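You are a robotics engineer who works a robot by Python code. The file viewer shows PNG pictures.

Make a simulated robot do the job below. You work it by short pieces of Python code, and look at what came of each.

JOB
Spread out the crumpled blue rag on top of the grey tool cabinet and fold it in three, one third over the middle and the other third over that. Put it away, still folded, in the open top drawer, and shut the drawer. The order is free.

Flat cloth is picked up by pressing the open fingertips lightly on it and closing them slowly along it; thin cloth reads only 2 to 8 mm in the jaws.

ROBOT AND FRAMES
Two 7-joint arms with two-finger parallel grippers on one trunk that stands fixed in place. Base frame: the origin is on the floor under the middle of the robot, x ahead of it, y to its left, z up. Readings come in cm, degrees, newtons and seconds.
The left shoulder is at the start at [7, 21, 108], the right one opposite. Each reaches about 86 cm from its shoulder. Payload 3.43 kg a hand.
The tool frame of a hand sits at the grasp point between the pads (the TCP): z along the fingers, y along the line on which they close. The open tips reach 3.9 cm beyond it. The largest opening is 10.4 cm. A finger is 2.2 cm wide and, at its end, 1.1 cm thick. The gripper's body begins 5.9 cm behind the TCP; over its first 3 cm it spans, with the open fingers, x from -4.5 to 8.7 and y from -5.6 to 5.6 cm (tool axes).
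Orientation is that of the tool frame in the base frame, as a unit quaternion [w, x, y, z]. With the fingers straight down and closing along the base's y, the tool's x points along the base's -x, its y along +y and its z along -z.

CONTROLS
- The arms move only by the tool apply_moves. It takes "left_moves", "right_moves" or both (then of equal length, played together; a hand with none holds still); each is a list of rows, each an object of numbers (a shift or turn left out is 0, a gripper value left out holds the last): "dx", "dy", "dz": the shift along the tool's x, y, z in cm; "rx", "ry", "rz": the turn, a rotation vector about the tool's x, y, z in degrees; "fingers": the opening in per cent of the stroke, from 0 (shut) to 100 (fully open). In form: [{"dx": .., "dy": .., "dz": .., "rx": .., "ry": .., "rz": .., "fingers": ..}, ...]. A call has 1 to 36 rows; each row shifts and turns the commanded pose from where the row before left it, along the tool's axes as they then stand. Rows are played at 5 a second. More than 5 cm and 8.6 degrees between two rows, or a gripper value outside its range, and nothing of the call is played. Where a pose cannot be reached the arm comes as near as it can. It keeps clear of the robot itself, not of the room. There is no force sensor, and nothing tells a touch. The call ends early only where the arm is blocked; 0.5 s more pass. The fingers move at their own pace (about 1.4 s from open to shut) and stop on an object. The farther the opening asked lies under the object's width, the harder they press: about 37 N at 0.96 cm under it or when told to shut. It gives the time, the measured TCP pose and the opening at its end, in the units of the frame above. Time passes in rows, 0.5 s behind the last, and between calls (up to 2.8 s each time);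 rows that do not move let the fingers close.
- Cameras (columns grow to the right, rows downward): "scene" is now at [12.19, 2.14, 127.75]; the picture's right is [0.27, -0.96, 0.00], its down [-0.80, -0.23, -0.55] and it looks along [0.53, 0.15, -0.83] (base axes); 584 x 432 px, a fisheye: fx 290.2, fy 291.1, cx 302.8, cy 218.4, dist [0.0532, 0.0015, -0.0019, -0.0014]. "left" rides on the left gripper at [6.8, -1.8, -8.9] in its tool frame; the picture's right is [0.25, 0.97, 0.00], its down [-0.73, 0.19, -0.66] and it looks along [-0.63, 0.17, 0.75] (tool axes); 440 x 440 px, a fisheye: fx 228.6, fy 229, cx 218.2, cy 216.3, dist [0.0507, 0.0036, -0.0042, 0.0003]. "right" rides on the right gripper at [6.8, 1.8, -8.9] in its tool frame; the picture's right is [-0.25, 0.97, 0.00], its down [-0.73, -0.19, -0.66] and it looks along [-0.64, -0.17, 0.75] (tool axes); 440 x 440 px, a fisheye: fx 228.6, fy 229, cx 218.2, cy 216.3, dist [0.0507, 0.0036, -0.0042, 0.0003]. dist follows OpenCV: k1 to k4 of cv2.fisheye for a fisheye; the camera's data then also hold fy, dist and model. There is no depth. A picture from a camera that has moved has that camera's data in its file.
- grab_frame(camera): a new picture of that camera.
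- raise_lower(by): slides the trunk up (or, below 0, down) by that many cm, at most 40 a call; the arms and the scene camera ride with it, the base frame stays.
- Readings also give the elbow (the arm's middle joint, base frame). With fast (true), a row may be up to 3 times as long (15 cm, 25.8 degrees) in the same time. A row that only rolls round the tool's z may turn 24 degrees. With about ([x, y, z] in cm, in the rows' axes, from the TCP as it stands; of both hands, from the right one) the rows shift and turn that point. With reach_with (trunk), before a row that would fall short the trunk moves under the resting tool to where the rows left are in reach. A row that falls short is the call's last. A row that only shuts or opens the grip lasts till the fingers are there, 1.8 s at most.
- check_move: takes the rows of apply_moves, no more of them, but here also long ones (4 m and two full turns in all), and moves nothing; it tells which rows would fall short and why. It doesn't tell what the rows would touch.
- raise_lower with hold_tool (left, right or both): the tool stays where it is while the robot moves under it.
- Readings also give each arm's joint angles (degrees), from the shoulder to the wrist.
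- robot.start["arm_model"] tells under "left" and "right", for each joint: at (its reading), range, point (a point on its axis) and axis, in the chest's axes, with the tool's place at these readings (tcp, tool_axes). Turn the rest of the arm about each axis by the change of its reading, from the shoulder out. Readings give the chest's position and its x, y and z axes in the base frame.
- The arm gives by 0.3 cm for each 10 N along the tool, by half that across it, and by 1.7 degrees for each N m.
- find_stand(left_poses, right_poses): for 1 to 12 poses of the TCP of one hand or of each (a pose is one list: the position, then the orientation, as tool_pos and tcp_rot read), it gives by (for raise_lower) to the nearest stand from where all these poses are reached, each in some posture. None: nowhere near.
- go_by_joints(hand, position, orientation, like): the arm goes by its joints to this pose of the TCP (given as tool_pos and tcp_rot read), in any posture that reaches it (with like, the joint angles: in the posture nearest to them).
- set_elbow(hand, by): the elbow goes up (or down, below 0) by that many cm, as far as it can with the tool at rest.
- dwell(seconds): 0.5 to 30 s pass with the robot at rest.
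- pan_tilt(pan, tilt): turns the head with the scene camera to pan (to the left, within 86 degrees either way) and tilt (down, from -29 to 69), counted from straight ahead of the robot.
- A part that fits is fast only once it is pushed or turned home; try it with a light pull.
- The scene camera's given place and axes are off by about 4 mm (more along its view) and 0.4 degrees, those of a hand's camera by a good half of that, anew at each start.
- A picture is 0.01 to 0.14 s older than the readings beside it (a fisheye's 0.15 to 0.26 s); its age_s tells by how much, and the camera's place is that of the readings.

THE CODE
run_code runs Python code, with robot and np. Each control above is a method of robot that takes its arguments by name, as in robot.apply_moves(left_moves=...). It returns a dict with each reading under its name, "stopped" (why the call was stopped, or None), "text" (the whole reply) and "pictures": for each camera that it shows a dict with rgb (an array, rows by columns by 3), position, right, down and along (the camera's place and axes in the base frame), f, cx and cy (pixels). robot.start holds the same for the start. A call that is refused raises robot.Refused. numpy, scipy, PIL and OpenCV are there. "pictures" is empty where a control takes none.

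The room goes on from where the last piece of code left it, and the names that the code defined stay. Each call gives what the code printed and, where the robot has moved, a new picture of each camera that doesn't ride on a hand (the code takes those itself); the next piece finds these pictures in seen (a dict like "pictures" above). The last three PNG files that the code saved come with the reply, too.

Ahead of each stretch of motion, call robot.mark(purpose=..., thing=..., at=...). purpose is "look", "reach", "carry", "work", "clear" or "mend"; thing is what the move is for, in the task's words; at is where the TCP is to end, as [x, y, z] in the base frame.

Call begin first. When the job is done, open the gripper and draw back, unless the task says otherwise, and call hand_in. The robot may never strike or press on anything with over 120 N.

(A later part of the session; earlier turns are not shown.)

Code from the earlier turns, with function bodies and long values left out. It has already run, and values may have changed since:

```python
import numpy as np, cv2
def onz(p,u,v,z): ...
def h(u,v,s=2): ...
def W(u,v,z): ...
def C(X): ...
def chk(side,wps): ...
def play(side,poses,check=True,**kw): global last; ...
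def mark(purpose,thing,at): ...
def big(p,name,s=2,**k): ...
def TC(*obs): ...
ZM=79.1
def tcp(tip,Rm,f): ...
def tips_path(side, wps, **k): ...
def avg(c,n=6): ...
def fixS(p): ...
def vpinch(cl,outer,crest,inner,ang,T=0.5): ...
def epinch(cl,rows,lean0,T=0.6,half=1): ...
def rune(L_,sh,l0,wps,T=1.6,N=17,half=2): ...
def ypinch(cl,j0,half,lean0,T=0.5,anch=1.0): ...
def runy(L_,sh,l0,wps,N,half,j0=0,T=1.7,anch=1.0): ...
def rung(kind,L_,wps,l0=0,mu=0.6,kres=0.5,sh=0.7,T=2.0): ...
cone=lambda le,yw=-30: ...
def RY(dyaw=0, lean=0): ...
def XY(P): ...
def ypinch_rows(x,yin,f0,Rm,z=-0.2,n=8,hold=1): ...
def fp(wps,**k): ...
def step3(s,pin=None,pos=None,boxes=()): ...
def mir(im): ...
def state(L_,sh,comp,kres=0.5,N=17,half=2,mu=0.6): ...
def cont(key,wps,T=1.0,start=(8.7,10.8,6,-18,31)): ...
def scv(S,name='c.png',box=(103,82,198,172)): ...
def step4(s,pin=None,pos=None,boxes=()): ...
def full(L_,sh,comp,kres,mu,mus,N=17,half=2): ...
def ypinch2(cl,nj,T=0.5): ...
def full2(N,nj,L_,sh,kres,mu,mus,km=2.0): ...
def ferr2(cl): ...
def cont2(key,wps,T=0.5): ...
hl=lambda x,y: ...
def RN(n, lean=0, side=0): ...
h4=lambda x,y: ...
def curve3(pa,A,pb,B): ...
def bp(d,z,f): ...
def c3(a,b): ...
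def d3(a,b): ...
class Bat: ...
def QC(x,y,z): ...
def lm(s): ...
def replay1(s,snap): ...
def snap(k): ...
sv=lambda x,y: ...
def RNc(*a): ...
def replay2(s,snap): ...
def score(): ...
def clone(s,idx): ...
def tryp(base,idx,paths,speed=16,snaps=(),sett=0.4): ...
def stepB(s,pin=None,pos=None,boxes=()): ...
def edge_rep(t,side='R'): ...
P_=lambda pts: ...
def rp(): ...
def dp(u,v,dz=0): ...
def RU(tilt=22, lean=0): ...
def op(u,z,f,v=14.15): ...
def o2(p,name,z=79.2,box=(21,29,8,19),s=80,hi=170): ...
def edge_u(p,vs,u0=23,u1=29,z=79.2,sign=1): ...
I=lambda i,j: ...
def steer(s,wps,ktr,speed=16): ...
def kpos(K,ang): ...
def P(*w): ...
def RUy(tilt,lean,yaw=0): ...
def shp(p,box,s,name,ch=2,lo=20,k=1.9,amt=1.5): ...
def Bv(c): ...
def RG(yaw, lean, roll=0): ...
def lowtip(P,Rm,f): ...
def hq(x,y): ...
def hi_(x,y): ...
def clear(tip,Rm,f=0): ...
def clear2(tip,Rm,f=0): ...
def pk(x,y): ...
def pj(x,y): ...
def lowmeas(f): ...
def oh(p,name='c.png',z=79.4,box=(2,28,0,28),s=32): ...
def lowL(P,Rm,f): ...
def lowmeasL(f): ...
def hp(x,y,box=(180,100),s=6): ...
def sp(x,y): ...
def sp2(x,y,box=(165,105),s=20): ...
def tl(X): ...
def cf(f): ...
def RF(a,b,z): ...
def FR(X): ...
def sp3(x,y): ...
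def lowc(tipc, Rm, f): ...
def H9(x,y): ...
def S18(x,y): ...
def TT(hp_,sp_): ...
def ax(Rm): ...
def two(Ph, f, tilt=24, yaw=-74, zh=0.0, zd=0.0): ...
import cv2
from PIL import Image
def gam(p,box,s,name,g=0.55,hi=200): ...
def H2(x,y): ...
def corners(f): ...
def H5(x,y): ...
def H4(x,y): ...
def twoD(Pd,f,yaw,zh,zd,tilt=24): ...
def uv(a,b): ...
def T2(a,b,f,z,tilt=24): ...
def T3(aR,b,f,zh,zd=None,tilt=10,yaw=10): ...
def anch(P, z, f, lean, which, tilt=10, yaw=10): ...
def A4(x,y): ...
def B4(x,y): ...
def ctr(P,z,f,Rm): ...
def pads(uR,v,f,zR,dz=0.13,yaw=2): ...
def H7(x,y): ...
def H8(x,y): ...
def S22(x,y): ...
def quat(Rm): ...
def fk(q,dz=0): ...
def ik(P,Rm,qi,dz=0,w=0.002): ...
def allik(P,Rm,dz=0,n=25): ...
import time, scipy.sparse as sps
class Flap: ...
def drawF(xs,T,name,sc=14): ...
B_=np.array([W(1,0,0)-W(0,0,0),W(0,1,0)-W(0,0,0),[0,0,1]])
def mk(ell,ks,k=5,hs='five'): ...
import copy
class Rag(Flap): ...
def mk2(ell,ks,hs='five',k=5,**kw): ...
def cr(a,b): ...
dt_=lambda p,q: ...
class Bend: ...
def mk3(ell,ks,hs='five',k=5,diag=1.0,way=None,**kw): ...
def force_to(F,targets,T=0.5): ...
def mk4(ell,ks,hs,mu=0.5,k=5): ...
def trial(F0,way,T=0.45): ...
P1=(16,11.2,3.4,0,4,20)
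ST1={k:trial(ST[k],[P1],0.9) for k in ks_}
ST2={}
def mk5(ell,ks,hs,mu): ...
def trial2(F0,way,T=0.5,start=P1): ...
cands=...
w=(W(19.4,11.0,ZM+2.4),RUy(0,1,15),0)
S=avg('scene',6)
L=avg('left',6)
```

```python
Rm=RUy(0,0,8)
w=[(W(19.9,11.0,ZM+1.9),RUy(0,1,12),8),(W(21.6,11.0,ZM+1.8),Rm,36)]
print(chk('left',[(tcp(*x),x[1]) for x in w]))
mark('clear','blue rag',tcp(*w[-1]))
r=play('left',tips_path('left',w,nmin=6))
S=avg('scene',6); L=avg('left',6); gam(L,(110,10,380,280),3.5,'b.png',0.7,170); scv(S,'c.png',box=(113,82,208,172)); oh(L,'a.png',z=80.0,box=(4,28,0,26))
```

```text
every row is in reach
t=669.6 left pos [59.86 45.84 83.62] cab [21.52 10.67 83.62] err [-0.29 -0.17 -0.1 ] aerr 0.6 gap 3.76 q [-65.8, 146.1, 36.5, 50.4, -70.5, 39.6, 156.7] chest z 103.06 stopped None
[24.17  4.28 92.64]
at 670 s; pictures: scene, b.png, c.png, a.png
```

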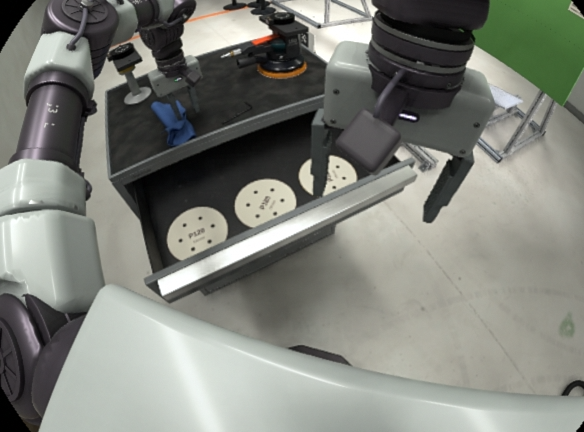

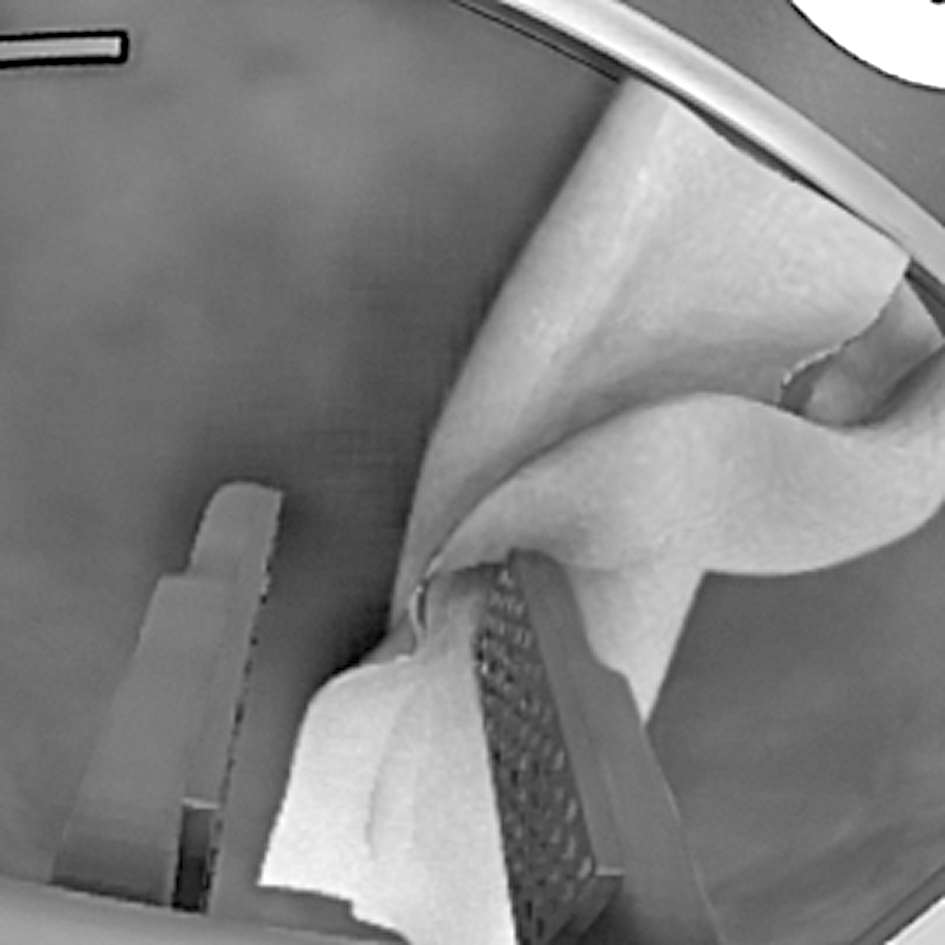

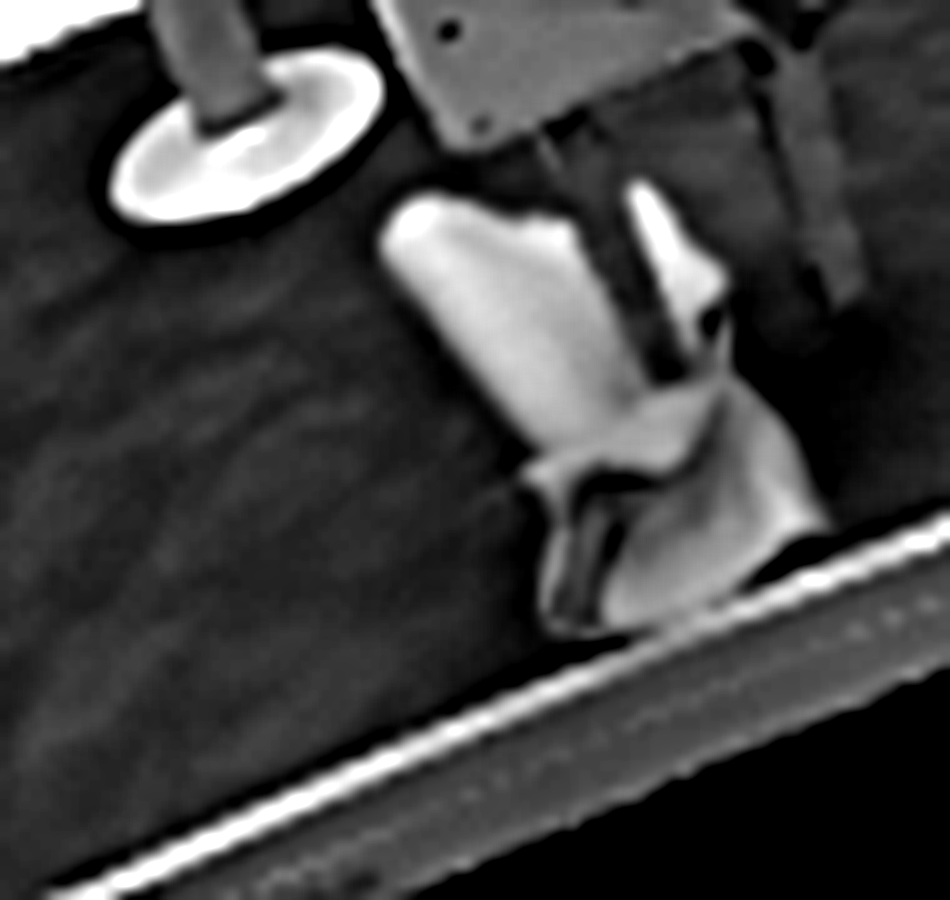

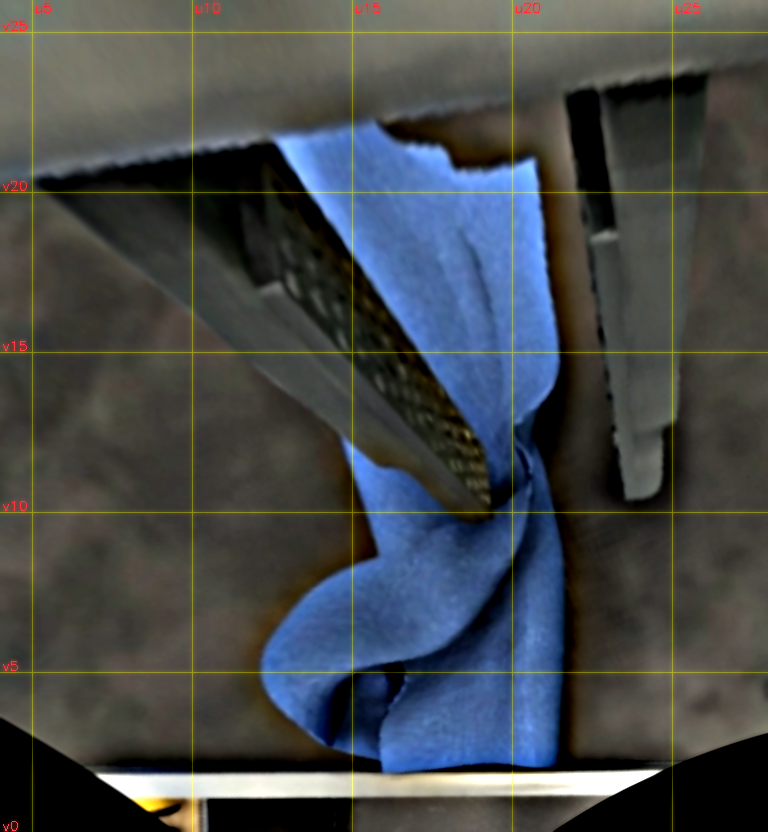

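```python
Rp=RUy(0,-40,-15)
w=[(W(21.4,11.2,ZM+5.8),RUy(0,-3,6),40),lowL((10.0,7.0,5.5),Rp,45)]
print(chk('left',[(tcp(*x),x[1]) for x in w]),clear2(*w[-1]))
mark('reach','blue rag',tcp(*w[-1]))
r=play('left',tips_path('left',w,blend=2))
S=avg('scene',6); L=avg('left',6); big(L,'b.png',2); scv(S,'c.png',box=(113,82,208,172)); oh(L,'a.png',z=80.0,box=(4,28,0,26))
```

```text
every row is in reach [12.4, 19.9, 11.5, 10.2]
t=671.9 left pos [48.78 51.48 88.37] cab [ 9.74  6.67 88.37] err [-0.36 -0.15 -0.01] aerr 0.4 gap 4.62 q [-44.4, 108.6, 38.3, 69.4, -64.9, 50.8, 124.6] chest z 103.02 stopped None
[ 3.93  1.21 96.24]
at 672 s; pictures: scene, b.png, c.png, a.png
```

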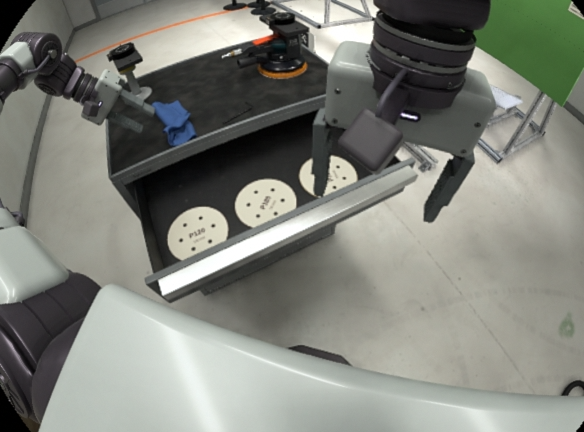

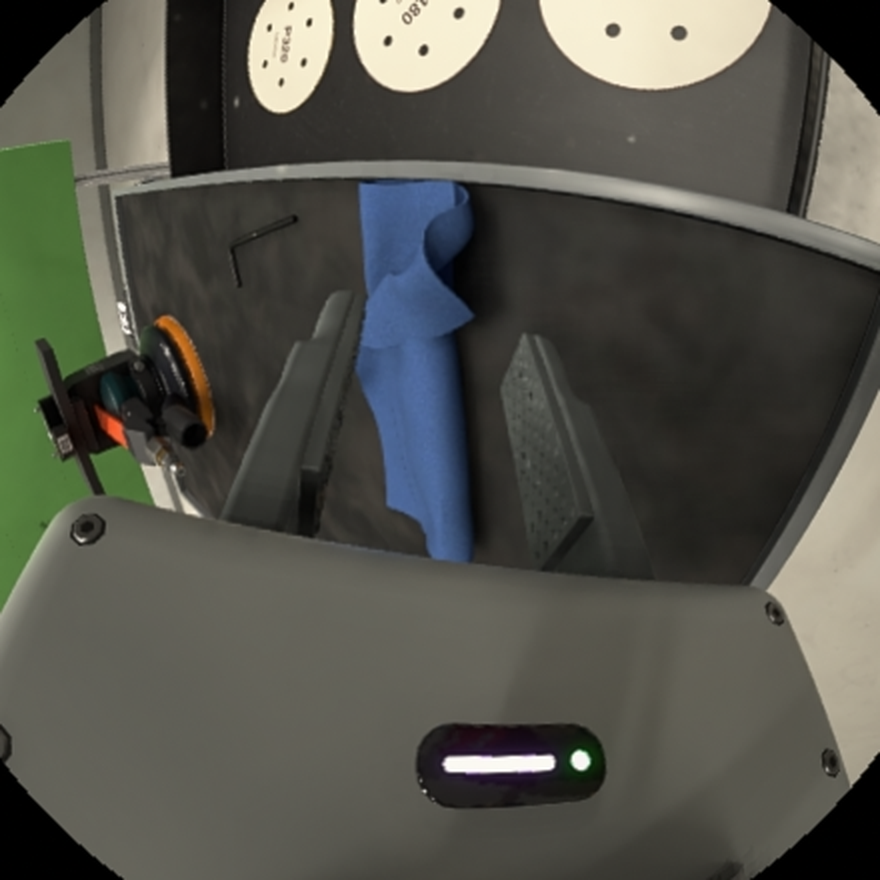

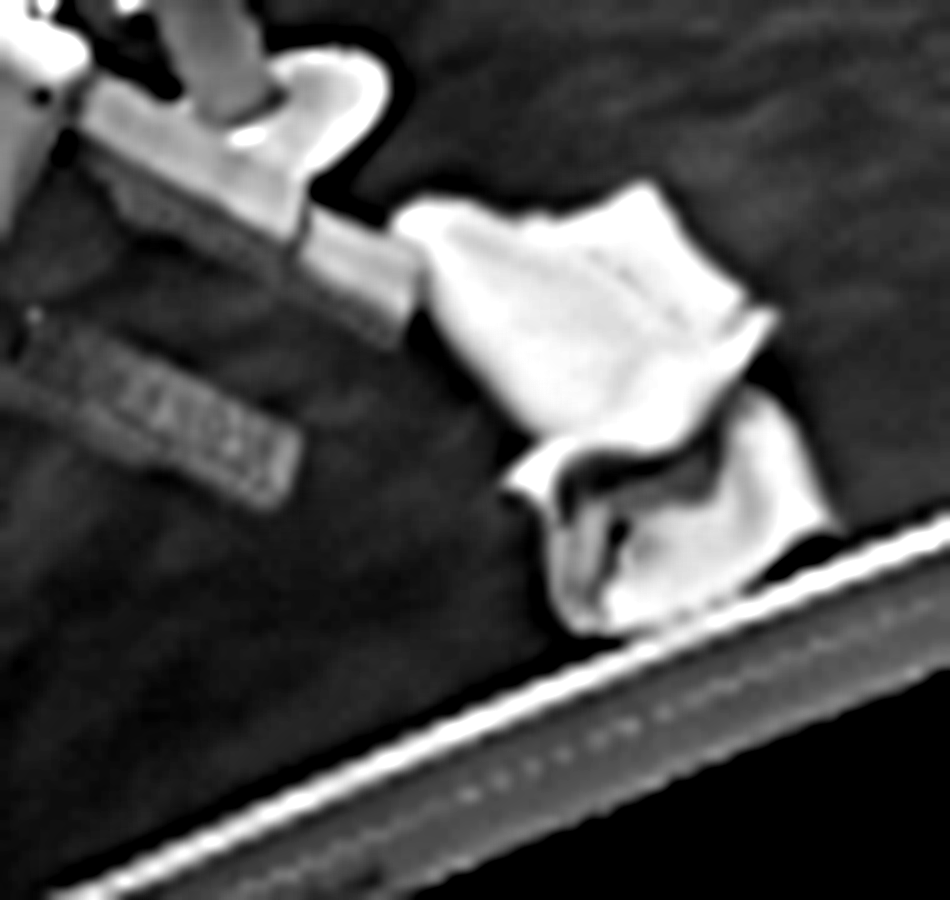

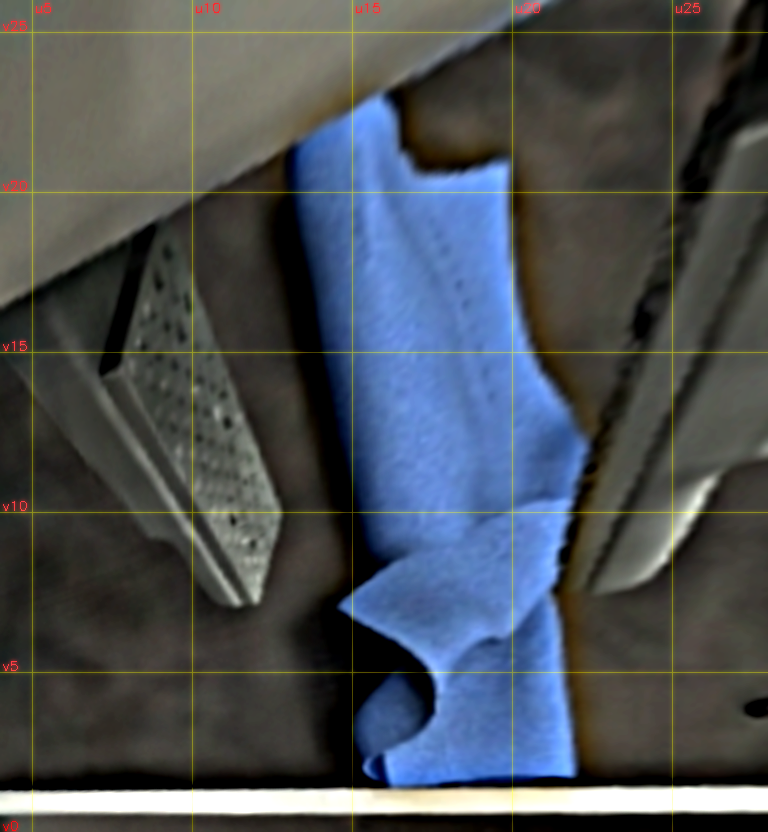

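```python
def sp(x,y,x0=113): return (x0+x/10-0.5,82+y/10-0.5)
Sf=fixS(S)
print('K0',TC((Sf,*sp(500,487)),(L,*h(474,317))))
print('bend',TC((Sf,*sp(552,505)),(L,*h(424,248))))
print('peak',TC((Sf,*sp(778,315)),(L,*h(357,365))))
print('K3',TC((Sf,*sp(645,182)),(L,*h(387,506))))
gam(L,(160,80,260,200),8,'b.png',0.7,170)
im=np.array(Image.fromarray(S['rgb']).crop((145,92,203,150)).resize((928,928),Image.LANCZOS)).astype(np.float32)[...,2]; im=im+1.2*(cv2.GaussianBlur(im,(0,0),4)-cv2.GaussianBlur(im,(0,0),20)); Image.fromarray(np.clip((im-20)*1.3,0,255).astype(np.uint8)).save('c.png')
```

```text
K0 (array([13.91,  6.8 , 81.48]), [0.34, 0.34])
bend (array([15.31,  3.99, 82.68]), [0.02, 0.02])
peak (array([21.92, 11.64, 80.28]), [0.04, 0.04])
K3 (array([19.93, 21.12, 79.91]), [0.03, 0.03])
at 672 s; pictures: b.png, c.png
```

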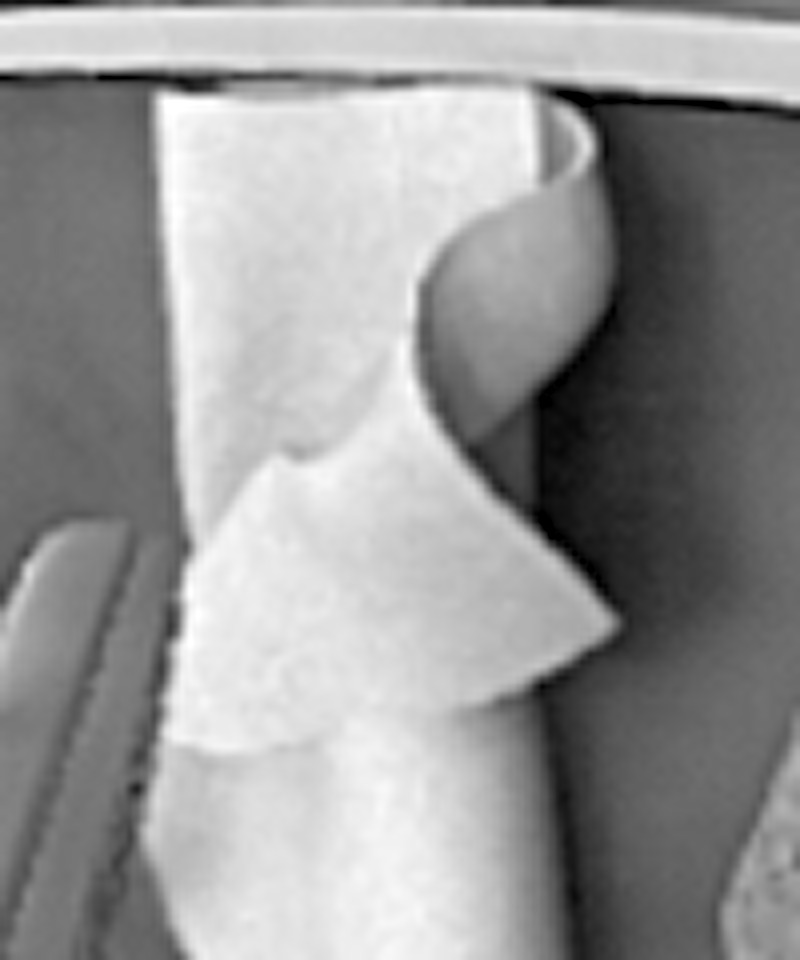

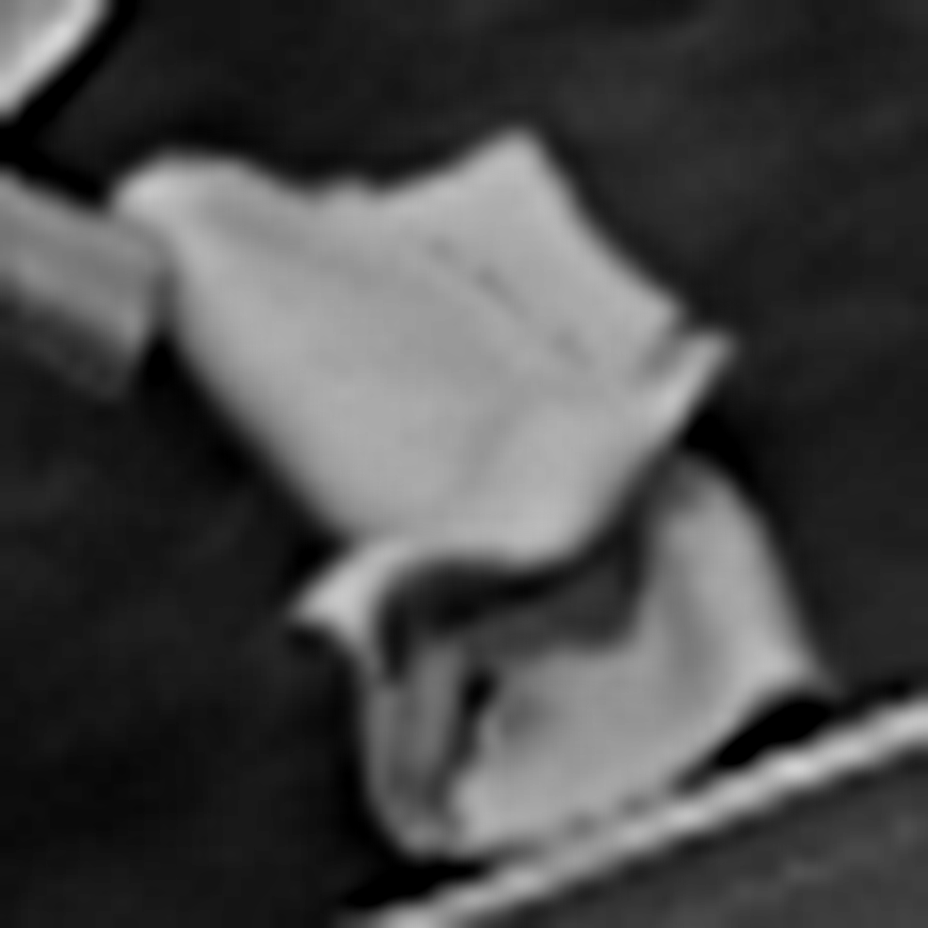

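```python
Rp=RUy(0,-40,-30); Rp2=RUy(0,-36,-24)
w=[lowL((11.8,8.4,1.7),Rp,58),lowL((13.9,7.2,1.7),Rp,58),lowL((15.6,6.2,2.6),Rp,58),lowL((18.5,4.7,2.8),Rp2,58),lowL((22.0,3.4,2.9),Rp2,58)]
print(chk('left',[(tcp(*x),x[1]) for x in w]),[clear2(*x) for x in w])
mark('work','blue rag',tcp(*w[-1]))
r=play('left',tips_path('left',w,speed=7,blend=0.6))
def looks(z=80.0,box=(4,28,0,26)):
    global S,L,Sf
    S=avg('scene',6); L=avg('left',6); Sf=fixS(S); big(L,'b.png',2); oh(L,'a.png',z=z,box=box)
    im=np.array(Image.fromarray(S['rgb']).crop((143,90,207,154)).resize((960,960),Image.LANCZOS)).astype(np.float32)[...,2]; im=im+1.2*(cv2.GaussianBlur(im,(0,0),4)-cv2.GaussianBlur(im,(0,0),20)); Image.fromarray(np.clip((im-20)*1.35,0,255).astype(np.uint8)).save('c.png')
def sq(x,y): return (143+x/15-0.5,90+y/15-0.5)
looks()
```

```text
every row is in reach [[8.0, 15.6, 6.5, 7.0], [8.2, 15.8, 6.5, 7.0], [8.8, 16.4, 6.6, 7.9], [11.6, 19.2, 9.1, 8.6], [13.2, 20.8, 10.5, 8.7]]
t=675.0 left pos [54.84 39.7  86.58] cab [22.41  2.79 86.58] err [-0.35 -0.19  0.23] aerr 0.5 gap 6.05 q [-55.7, 119.0, 45.8, 79.9, -50.7, 45.0, 140.1] chest z 102.93 stopped None
[16.14 -1.77 94.63]
at 675 s; pictures: scene, b.png, a.png, c.png
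```

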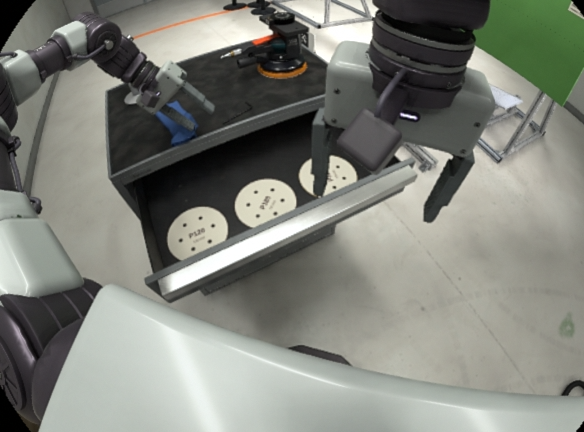

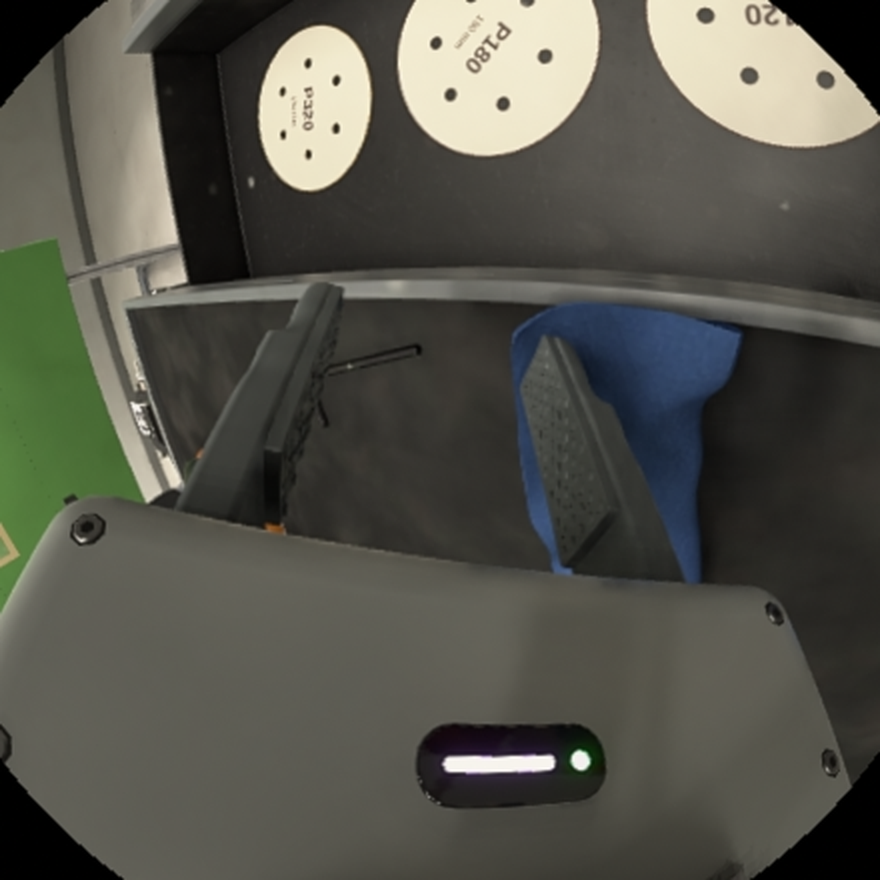

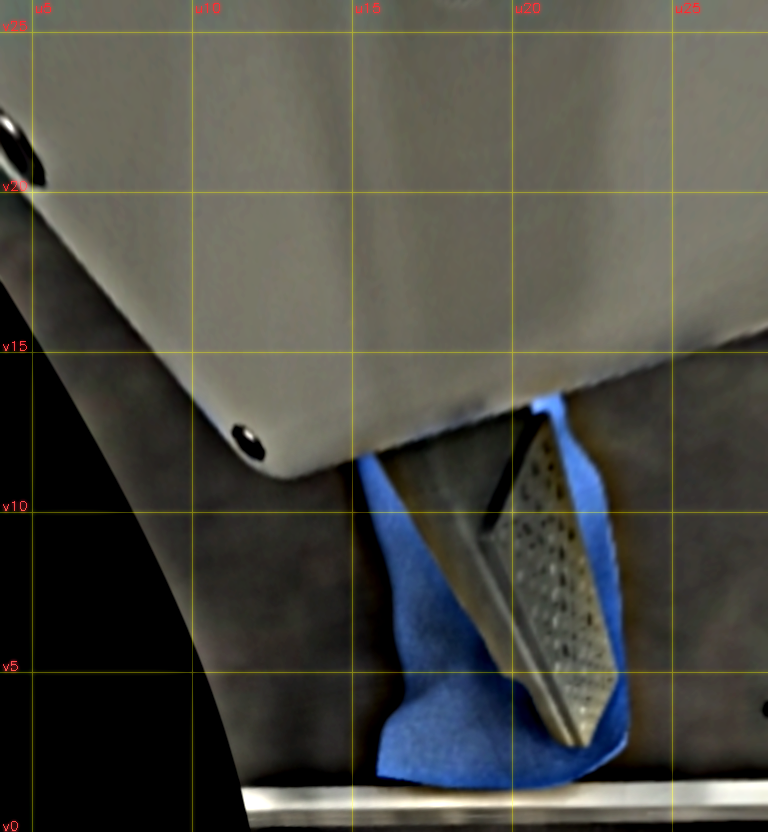

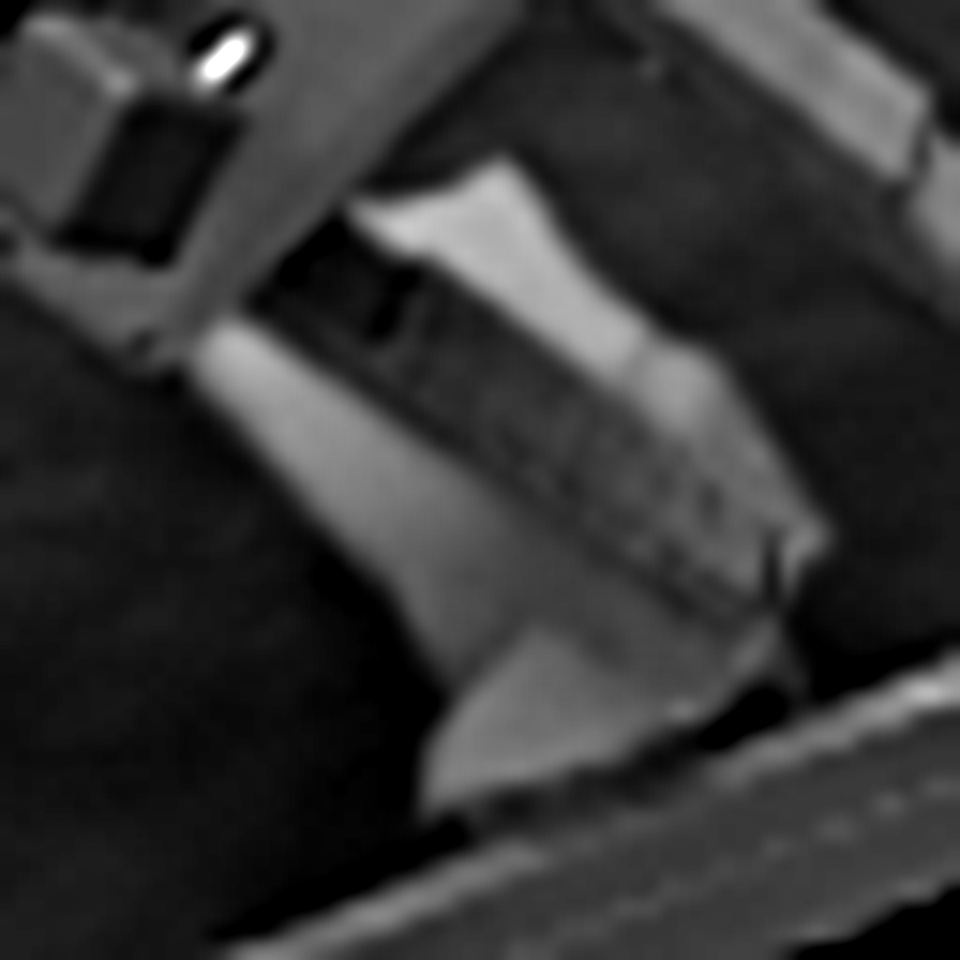

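```python
w=[lowL((21.5,4.2,5.5),RUy(3,-32,-20),66),(W(18.0,14.0,ZM+10.0),RUy(10,-4,8),95)]
print(chk('left',[(tcp(*x),x[1]) for x in w]),[clear2(*x) for x in w])
mark('reach','blue rag',tcp(*w[-1]))
r=play('left',tips_path('left',w,blend=2))
looks()
```

```text
every row is in reach [[14.4, 22.9, 12.8, 12.0], [10.2, 16.9, 14.6, 18.0]]
t=677.8 left pos [58.94 50.26 92.9 ] cab [17.71 13.1  92.9 ] err [-0.24 -0.06  0.05] aerr 0.4 gap 9.84 q [-50.9, 140.8, 33.5, 58.7, -71.3, 32.4, 156.5] chest z 102.93 stopped None
[ 20.12   5.07 100.61]
at 678 s; pictures: scene, b.png, a.png, c.png
```

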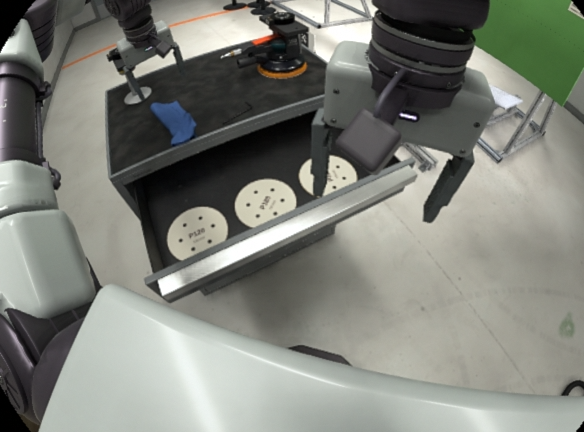

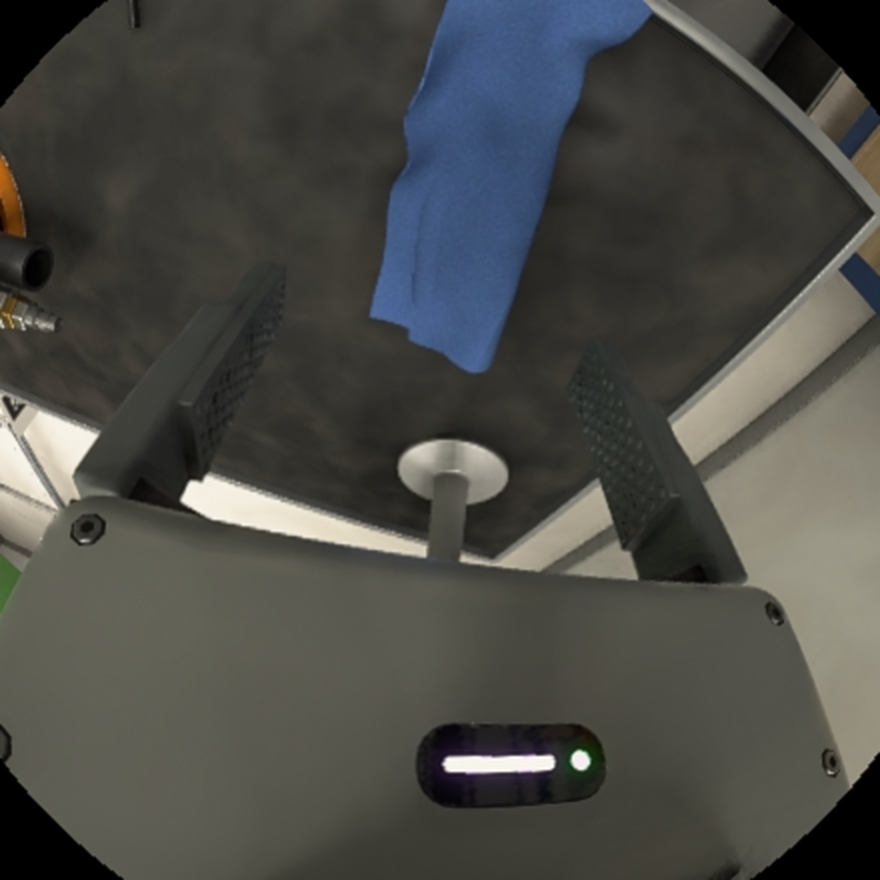

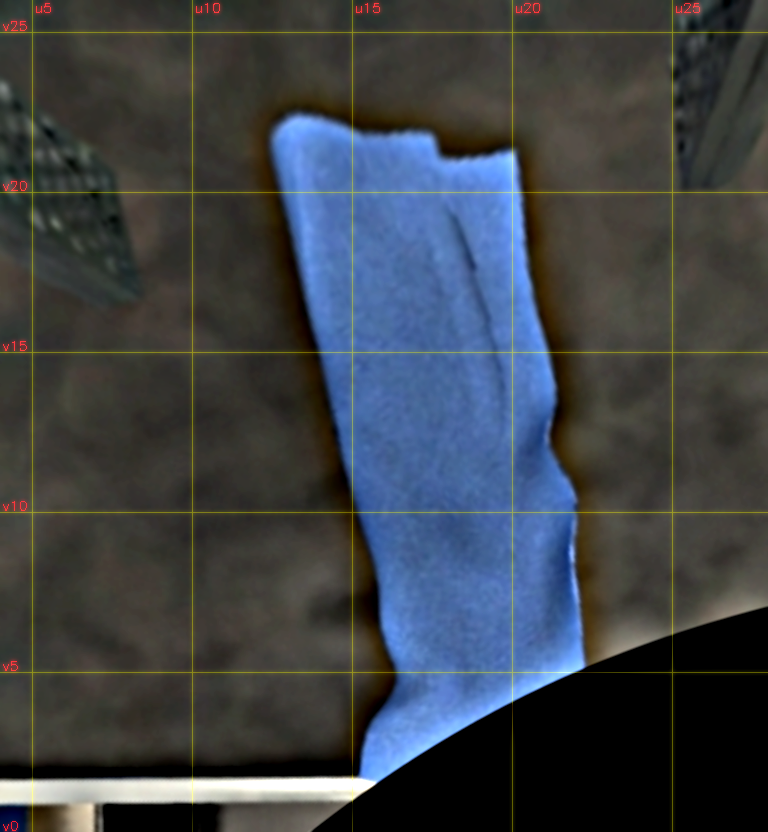

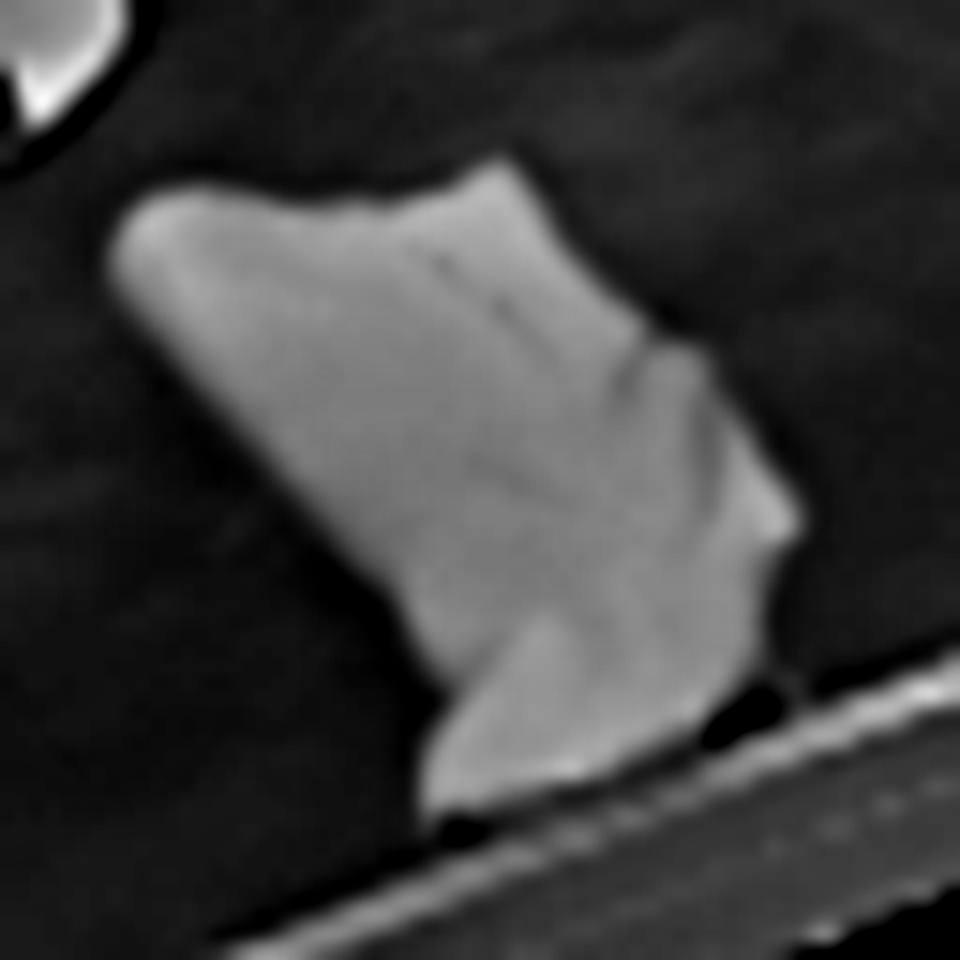

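```python
for nm,a,b in (('K3',(500,160),(371,317)),('backloop',(175,187),(480,373)),('bump',(690,350),(404,125)),('frontloop',(422,790),(652,12)),('notch',(452,690),(588,62)),('K2fold',(385,208),(408,338))):
    print(nm,TC((Sf,*sq(*a)),(L,*h(*b))))
for nm,xy in (('K0',(803,520)),('fr',(760,660)),('fl',(425,815)),('frontmid',(580,785))):
    print(nm,[ (C(onz(Sf,*sq(*xy),ZM+z))-[0,0,ZM]).round(1).tolist() for z in (0,1,2,3)])
L_fold=L; S_fold=S
gam(L,(170,0,335,200),4.5,'b.png',1.0,190)
```

```text
K3 (array([19.82, 21.59, 79.62]), [0.14, 0.14])
backloop (array([13.88, 19.85, 82.67]), [0.21, 0.21])
bump (array([21.66, 10.3 , 81.4 ]), [0.09, 0.09])
frontloop (array([15.36,  1.95, 81.14]), [0.11, 0.11])
notch (array([16.24,  4.92, 80.52]), [0.16, 0.16])
K2fold (array([17.38, 22.6 , 78.96]), [0.03, 0.03])
K0 [[22.3, 7.8, 0.0], [22.3, 6.4, 1.0], [22.2, 4.9, 2.0], [22.2, 3.5, 3.0]]
fr [[20.8, 4.6, 0.0], [20.8, 3.2, 1.0], [20.8, 1.9, 2.0], [20.7, 0.6, 3.0]]
fl [[15.0, 4.1, 0.0], [15.1, 2.8, 1.0], [15.2, 1.4, 2.0], [15.3, 0.1, 3.0]]
frontmid [[17.5, 3.3, 0.0], [17.5, 2.0, 1.0], [17.6, 0.6, 2.0], [17.6, -0.7, 3.0]]
at 678 s; pictures: b.png
```

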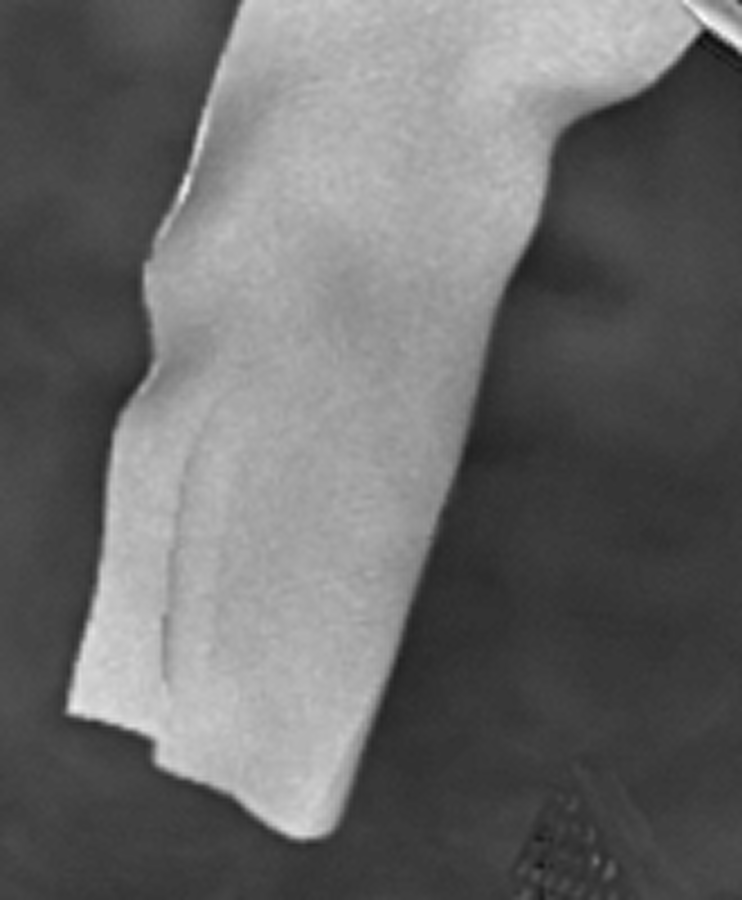

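```python
class Rag2(Rag):
    def __init__(s,*a,**k):
        Rag.__init__(s,*a,**k); s.boxes=[]; s.Qb=Bend(s,a[0]); s.Qs=s; s.muf=1.3
    def __matmul__(s,x):
        f=s.Qb@x
        if s.boxes:
            P=s.M@x; PV=s.M@s.v; FP=np.zeros_like(P)
            for c,Rb,hs,vel in s.boxes:
                q=(P-c)@Rb; d=np.abs(q)-hs; k=np.nonzero(d.max(1)<0.09)[0]
                if len(k):
                    ax=d[k].argmax(1); pen=0.09-d[k,ax]; n_=Rb.T[ax]*np.sign(q[k,ax])[:,None]
                    vr=PV[k]-vel; vn=(vr*n_).sum(1); N=np.maximum(6e4*pen-30*vn,0); vt=vr-vn[:,None]*n_; sv=np.linalg.norm(vt,axis=1)+1e-9
                    FP[k]+=N[:,None]*n_-vt*(np.minimum(s.muf*N,500*sv)/sv)[:,None]
            f=f-s.MT@FP
        return f
    def fing(s,P,Rc,gap): return [np.array(P)+sg*Rc[:,1]*(gap/2+0.55)-Rc[:,2]*3 for sg in (-1,1)]
    def jaws(s,way,T=0.6):   # way: (u,v,z,tilt,lean,yaw,gap)
        for a_,b_ in zip(way[:-1],way[1:]):
            a_=np.array(a_,float); b_=np.array(b_,float); n=int(T/s.dt); m=10; pr=None
            for i in range(0,n,m):
                p=a_+(b_-a_)*i/n; p2=a_+(b_-a_)*(i+m)/n; Rc=B_@RUy(*p[3:6]); R2=B_@RUy(*p2[3:6]); c=s.fing(p[:3],Rc,p[6]); c2=s.fing(p2[:3],R2,p2[6])
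                if s.held is not None: h1=p[:3]+s.hl@Rc.T; h2=p2[:3]+s.hl@R2.T
                for j in range(m):
                    t=(j+1)/m; s.boxes=[(c[k]+(c2[k]-c[k])*t,Rc,np.array([1.1,0.55,3]),(c2[k]-c[k])/(m*s.dt)) for k in (0,1)]
                    s.step(None if s.held is None else h1+(h2-h1)*t,damp=s.damp)
        s.boxes=[(b[0],b[1],b[2],np.zeros(3)) for b in s.boxes]; s.pose=b_
    damp=8
    def attach(s):
        p=s.pose; Rc=B_@RUy(*p[3:6]); q=(s.x-p[:3])@Rc
        s.held=list(np.nonzero((np.abs(q[:,0])<1.15)&(np.abs(q[:,1])<p[6]/2+0.2)&(q[:,2]<0.1)&(q[:,2]>-5))[0]); s.hl=q[s.held]
def stack(ell,ks,mu,prof):
    F=Rag2(ell,ks,mu=mu)
    for i,(u,z) in enumerate(prof): F.x[i*13:(i+1)*13,0]=u; F.x[i*13:(i+1)*13,2]=z
    F.settle(0.8,False); return F
PR3=[(19.2,0.2),(17.55,0.75),(15.8,0.85),(14.25,1.7),(12.5,1.9),(12.22,0),(13.98,0),(15.74,0),(17.5,0),(15.8,0.45),(14.1,0.2),(12.5,0.3),(13.5,1.5)]
PR4=[(17.2,0.75),(15.45,0.7),(13.75,0.5),(12.0,0.85),(10.46,0),(12.22,0),(13.98,0),(15.74,0),(17.5,0),(15.8,0.45),(14.1,0.2),(12.35,0.2),(10.9,0.15)]
for ell,ks in ((1.6,5e4),(1.8,1e5),(2.0,4e4)):
    for pr in (PR3,PR4):
        F=stack(ell,ks,0.35,pr); print(ell,F.x[6::13][:,[0,2]].round(1).tolist())
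```

```text
1.6 [[19.2, 0.0], [17.5, 0.2], [15.8, 0.8], [14.3, 1.7], [12.5, 1.7], [12.2, 0.0], [14.0, 0.0], [15.7, 0.0], [17.5, 0.0], [15.9, 0.6], [14.2, 0.2], [12.4, 0.2], [13.4, 1.6]]
1.6 [[16.9, 0.4], [15.1, 0.6], [13.4, 0.8], [11.7, 1.2], [10.4, 0.0], [12.2, 0.0], [14.0, 0.0], [15.8, 0.0], [17.6, 0.0], [15.9, 0.3], [14.2, 0.2], [12.5, 0.2], [10.7, 0.1]]
1.8 [[19.1, 0.0], [17.3, 0.3], [15.7, 1.0], [14.2, 1.9], [12.4, 1.7], [12.2, 0.0], [14.0, 0.0], [15.7, 0.0], [17.5, 0.0], [15.9, 0.7], [14.2, 0.2], [12.5, 0.2], [13.3, 1.7]]
1.8 [[16.6, 0.6], [14.8, 0.8], [13.1, 1.1], [11.4, 1.5], [10.4, 0.0], [12.2, 0.0], [14.0, 0.0], [15.8, 0.0], [17.5, 0.0], [15.9, 0.5], [14.2, 0.2], [12.4, 0.2], [10.7, 0.2]]
2.0 [[16.9, 0.6], [15.1, 0.9], [13.4, 1.2], [11.6, 1.3], [10.5, 0.0], [12.2, -0.0], [14.0, 0.0], [15.7, 0.0], [17.5, 0.0], [15.9, 0.6], [14.2, 0.3], [12.5, 0.2], [10.8, 0.2]]
2.0 [[16.4, 0.8], [14.6, 1.0], [12.9, 1.4], [11.2, 1.5], [10.4, -0.0], [12.2, 0.0], [14.0, 0.0], [15.7, 0.0], [17.5, -0.0], [15.9, 0.7], [14.2, 0.3], [12.5, 0.2], [10.7, 0.2]]
at 678 s; pictures: none, as the robot has not moved
```

```python
t0=time.time()
def prof(F): return [F.x[j::13][[0,3,4,5,8,12]][:,[0,2]].round(1).tolist() for j in (0,6,12)]
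B3={k:stack(*k,PR3) for k in ((1.6,5e4,0.35),(1.8,1e5,0.25))}
strokes={'flat1.2':[(13.4,13.5,2.4),(13.2,13.5,1.2),(10.6,13.5,1.2),(10.6,13.5,3)],
 'down':[(13.4,13.5,2.4),(13.2,13.5,1.4),(11.8,13.5,1.0),(10.8,13.5,0.5),(10.8,13.5,3)],
 'low':[(14.2,13.5,2.4),(13.8,13.5,1.0),(11.3,13.5,0.8),(11.3,13.5,3)]}
xs=[]
for k,F0 in B3.items():
    for nm,w in strokes.items():
        F=copy.deepcopy(F0); F.jaws([p+(0,0,-90,10) for p in w],0.4); F.boxes=[]; F.settle(0.4,False); xs.append(F.x.copy()); print(k,nm); [print('   ',p) for p in prof(F)]
drawF(xs,F.T,'c.png',12); print(time.time()-t0)
```

```text
(1.6, 50000.0, 0.35) flat1.2
    [[19.5, 0.0], [14.4, 1.2], [12.7, 1.7], [12.2, 0.0], [17.5, 0.0], [13.3, 1.6]]
    [[19.3, 0.0], [14.4, 1.6], [12.6, 1.7], [12.2, 0.0], [17.5, 0.0], [13.5, 1.5]]
    [[19.3, -0.0], [14.2, 1.3], [12.5, 1.7], [12.2, 0.0], [17.6, 0.0], [14.0, 1.0]]
(1.6, 50000.0, 0.35) down
    [[19.6, 0.0], [14.5, 1.2], [12.9, 1.6], [12.2, -0.0], [17.5, -0.0], [13.4, 1.5]]
    [[19.5, 0.0], [14.5, 1.5], [12.7, 1.7], [12.2, 0.0], [17.5, 0.0], [13.5, 1.5]]
    [[19.4, 0.0], [14.4, 1.3], [12.6, 1.7], [12.2, 0.0], [17.6, -0.0], [14.0, 0.9]]
(1.6, 50000.0, 0.35) low
    [[19.0, -0.0], [13.8, 1.3], [12.1, 1.8], [12.2, -0.0], [17.5, 0.0], [12.3, 1.8]]
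    [[18.0, 0.0], [13.1, 2.1], [11.4, 1.6], [12.2, 0.0], [17.5, -0.0], [12.8, 1.8]]
    [[17.3, 0.1], [12.0, 0.8], [10.5, 0.0], [12.2, -0.0], [17.5, 0.0], [14.0, 0.4]]
(1.8, 100000.0, 0.25) flat1.2
    [[17.4, 0.2], [12.2, 0.6], [10.4, 0.2], [12.2, -0.0], [17.4, -0.0], [10.5, 0.3]]
    [[16.9, 0.3], [11.7, 1.2], [10.4, 0.0], [12.2, -0.0], [17.5, 0.0], [10.7, 0.9]]
    [[15.9, 0.3], [10.9, 1.7], [10.5, -0.0], [12.3, -0.0], [17.6, 0.2], [10.6, 0.2]]
(1.8, 100000.0, 0.25) down
    [[17.5, 0.2], [12.2, 0.6], [10.5, 0.2], [12.2, -0.0], [17.5, -0.0], [10.5, 0.4]]
    [[16.7, 0.4], [11.6, 1.3], [10.4, -0.0], [12.2, -0.0], [17.5, 0.0], [10.7, 1.0]]
    [[15.5, 0.2], [10.5, 1.7], [10.5, -0.0], [12.2, 0.0], [17.6, 0.3], [10.6, 0.2]]
(1.8, 100000.0, 0.25) low
    [[17.4, 0.2], [12.1, 0.6], [10.4, 0.2], [12.2, -0.0], [17.4, 0.0], [10.5, 0.3]]
    [[17.0, 0.3], [11.8, 1.0], [10.4, -0.0], [12.2, -0.0], [17.5, -0.0], [10.7, 0.9]]
    [[16.5, 0.3], [11.4, 1.5], [10.5, -0.0], [12.2, 0.0], [17.5, 0.2], [11.0, 1.8]]
24.71948003768921
at 678 s; pictures: c.png
```

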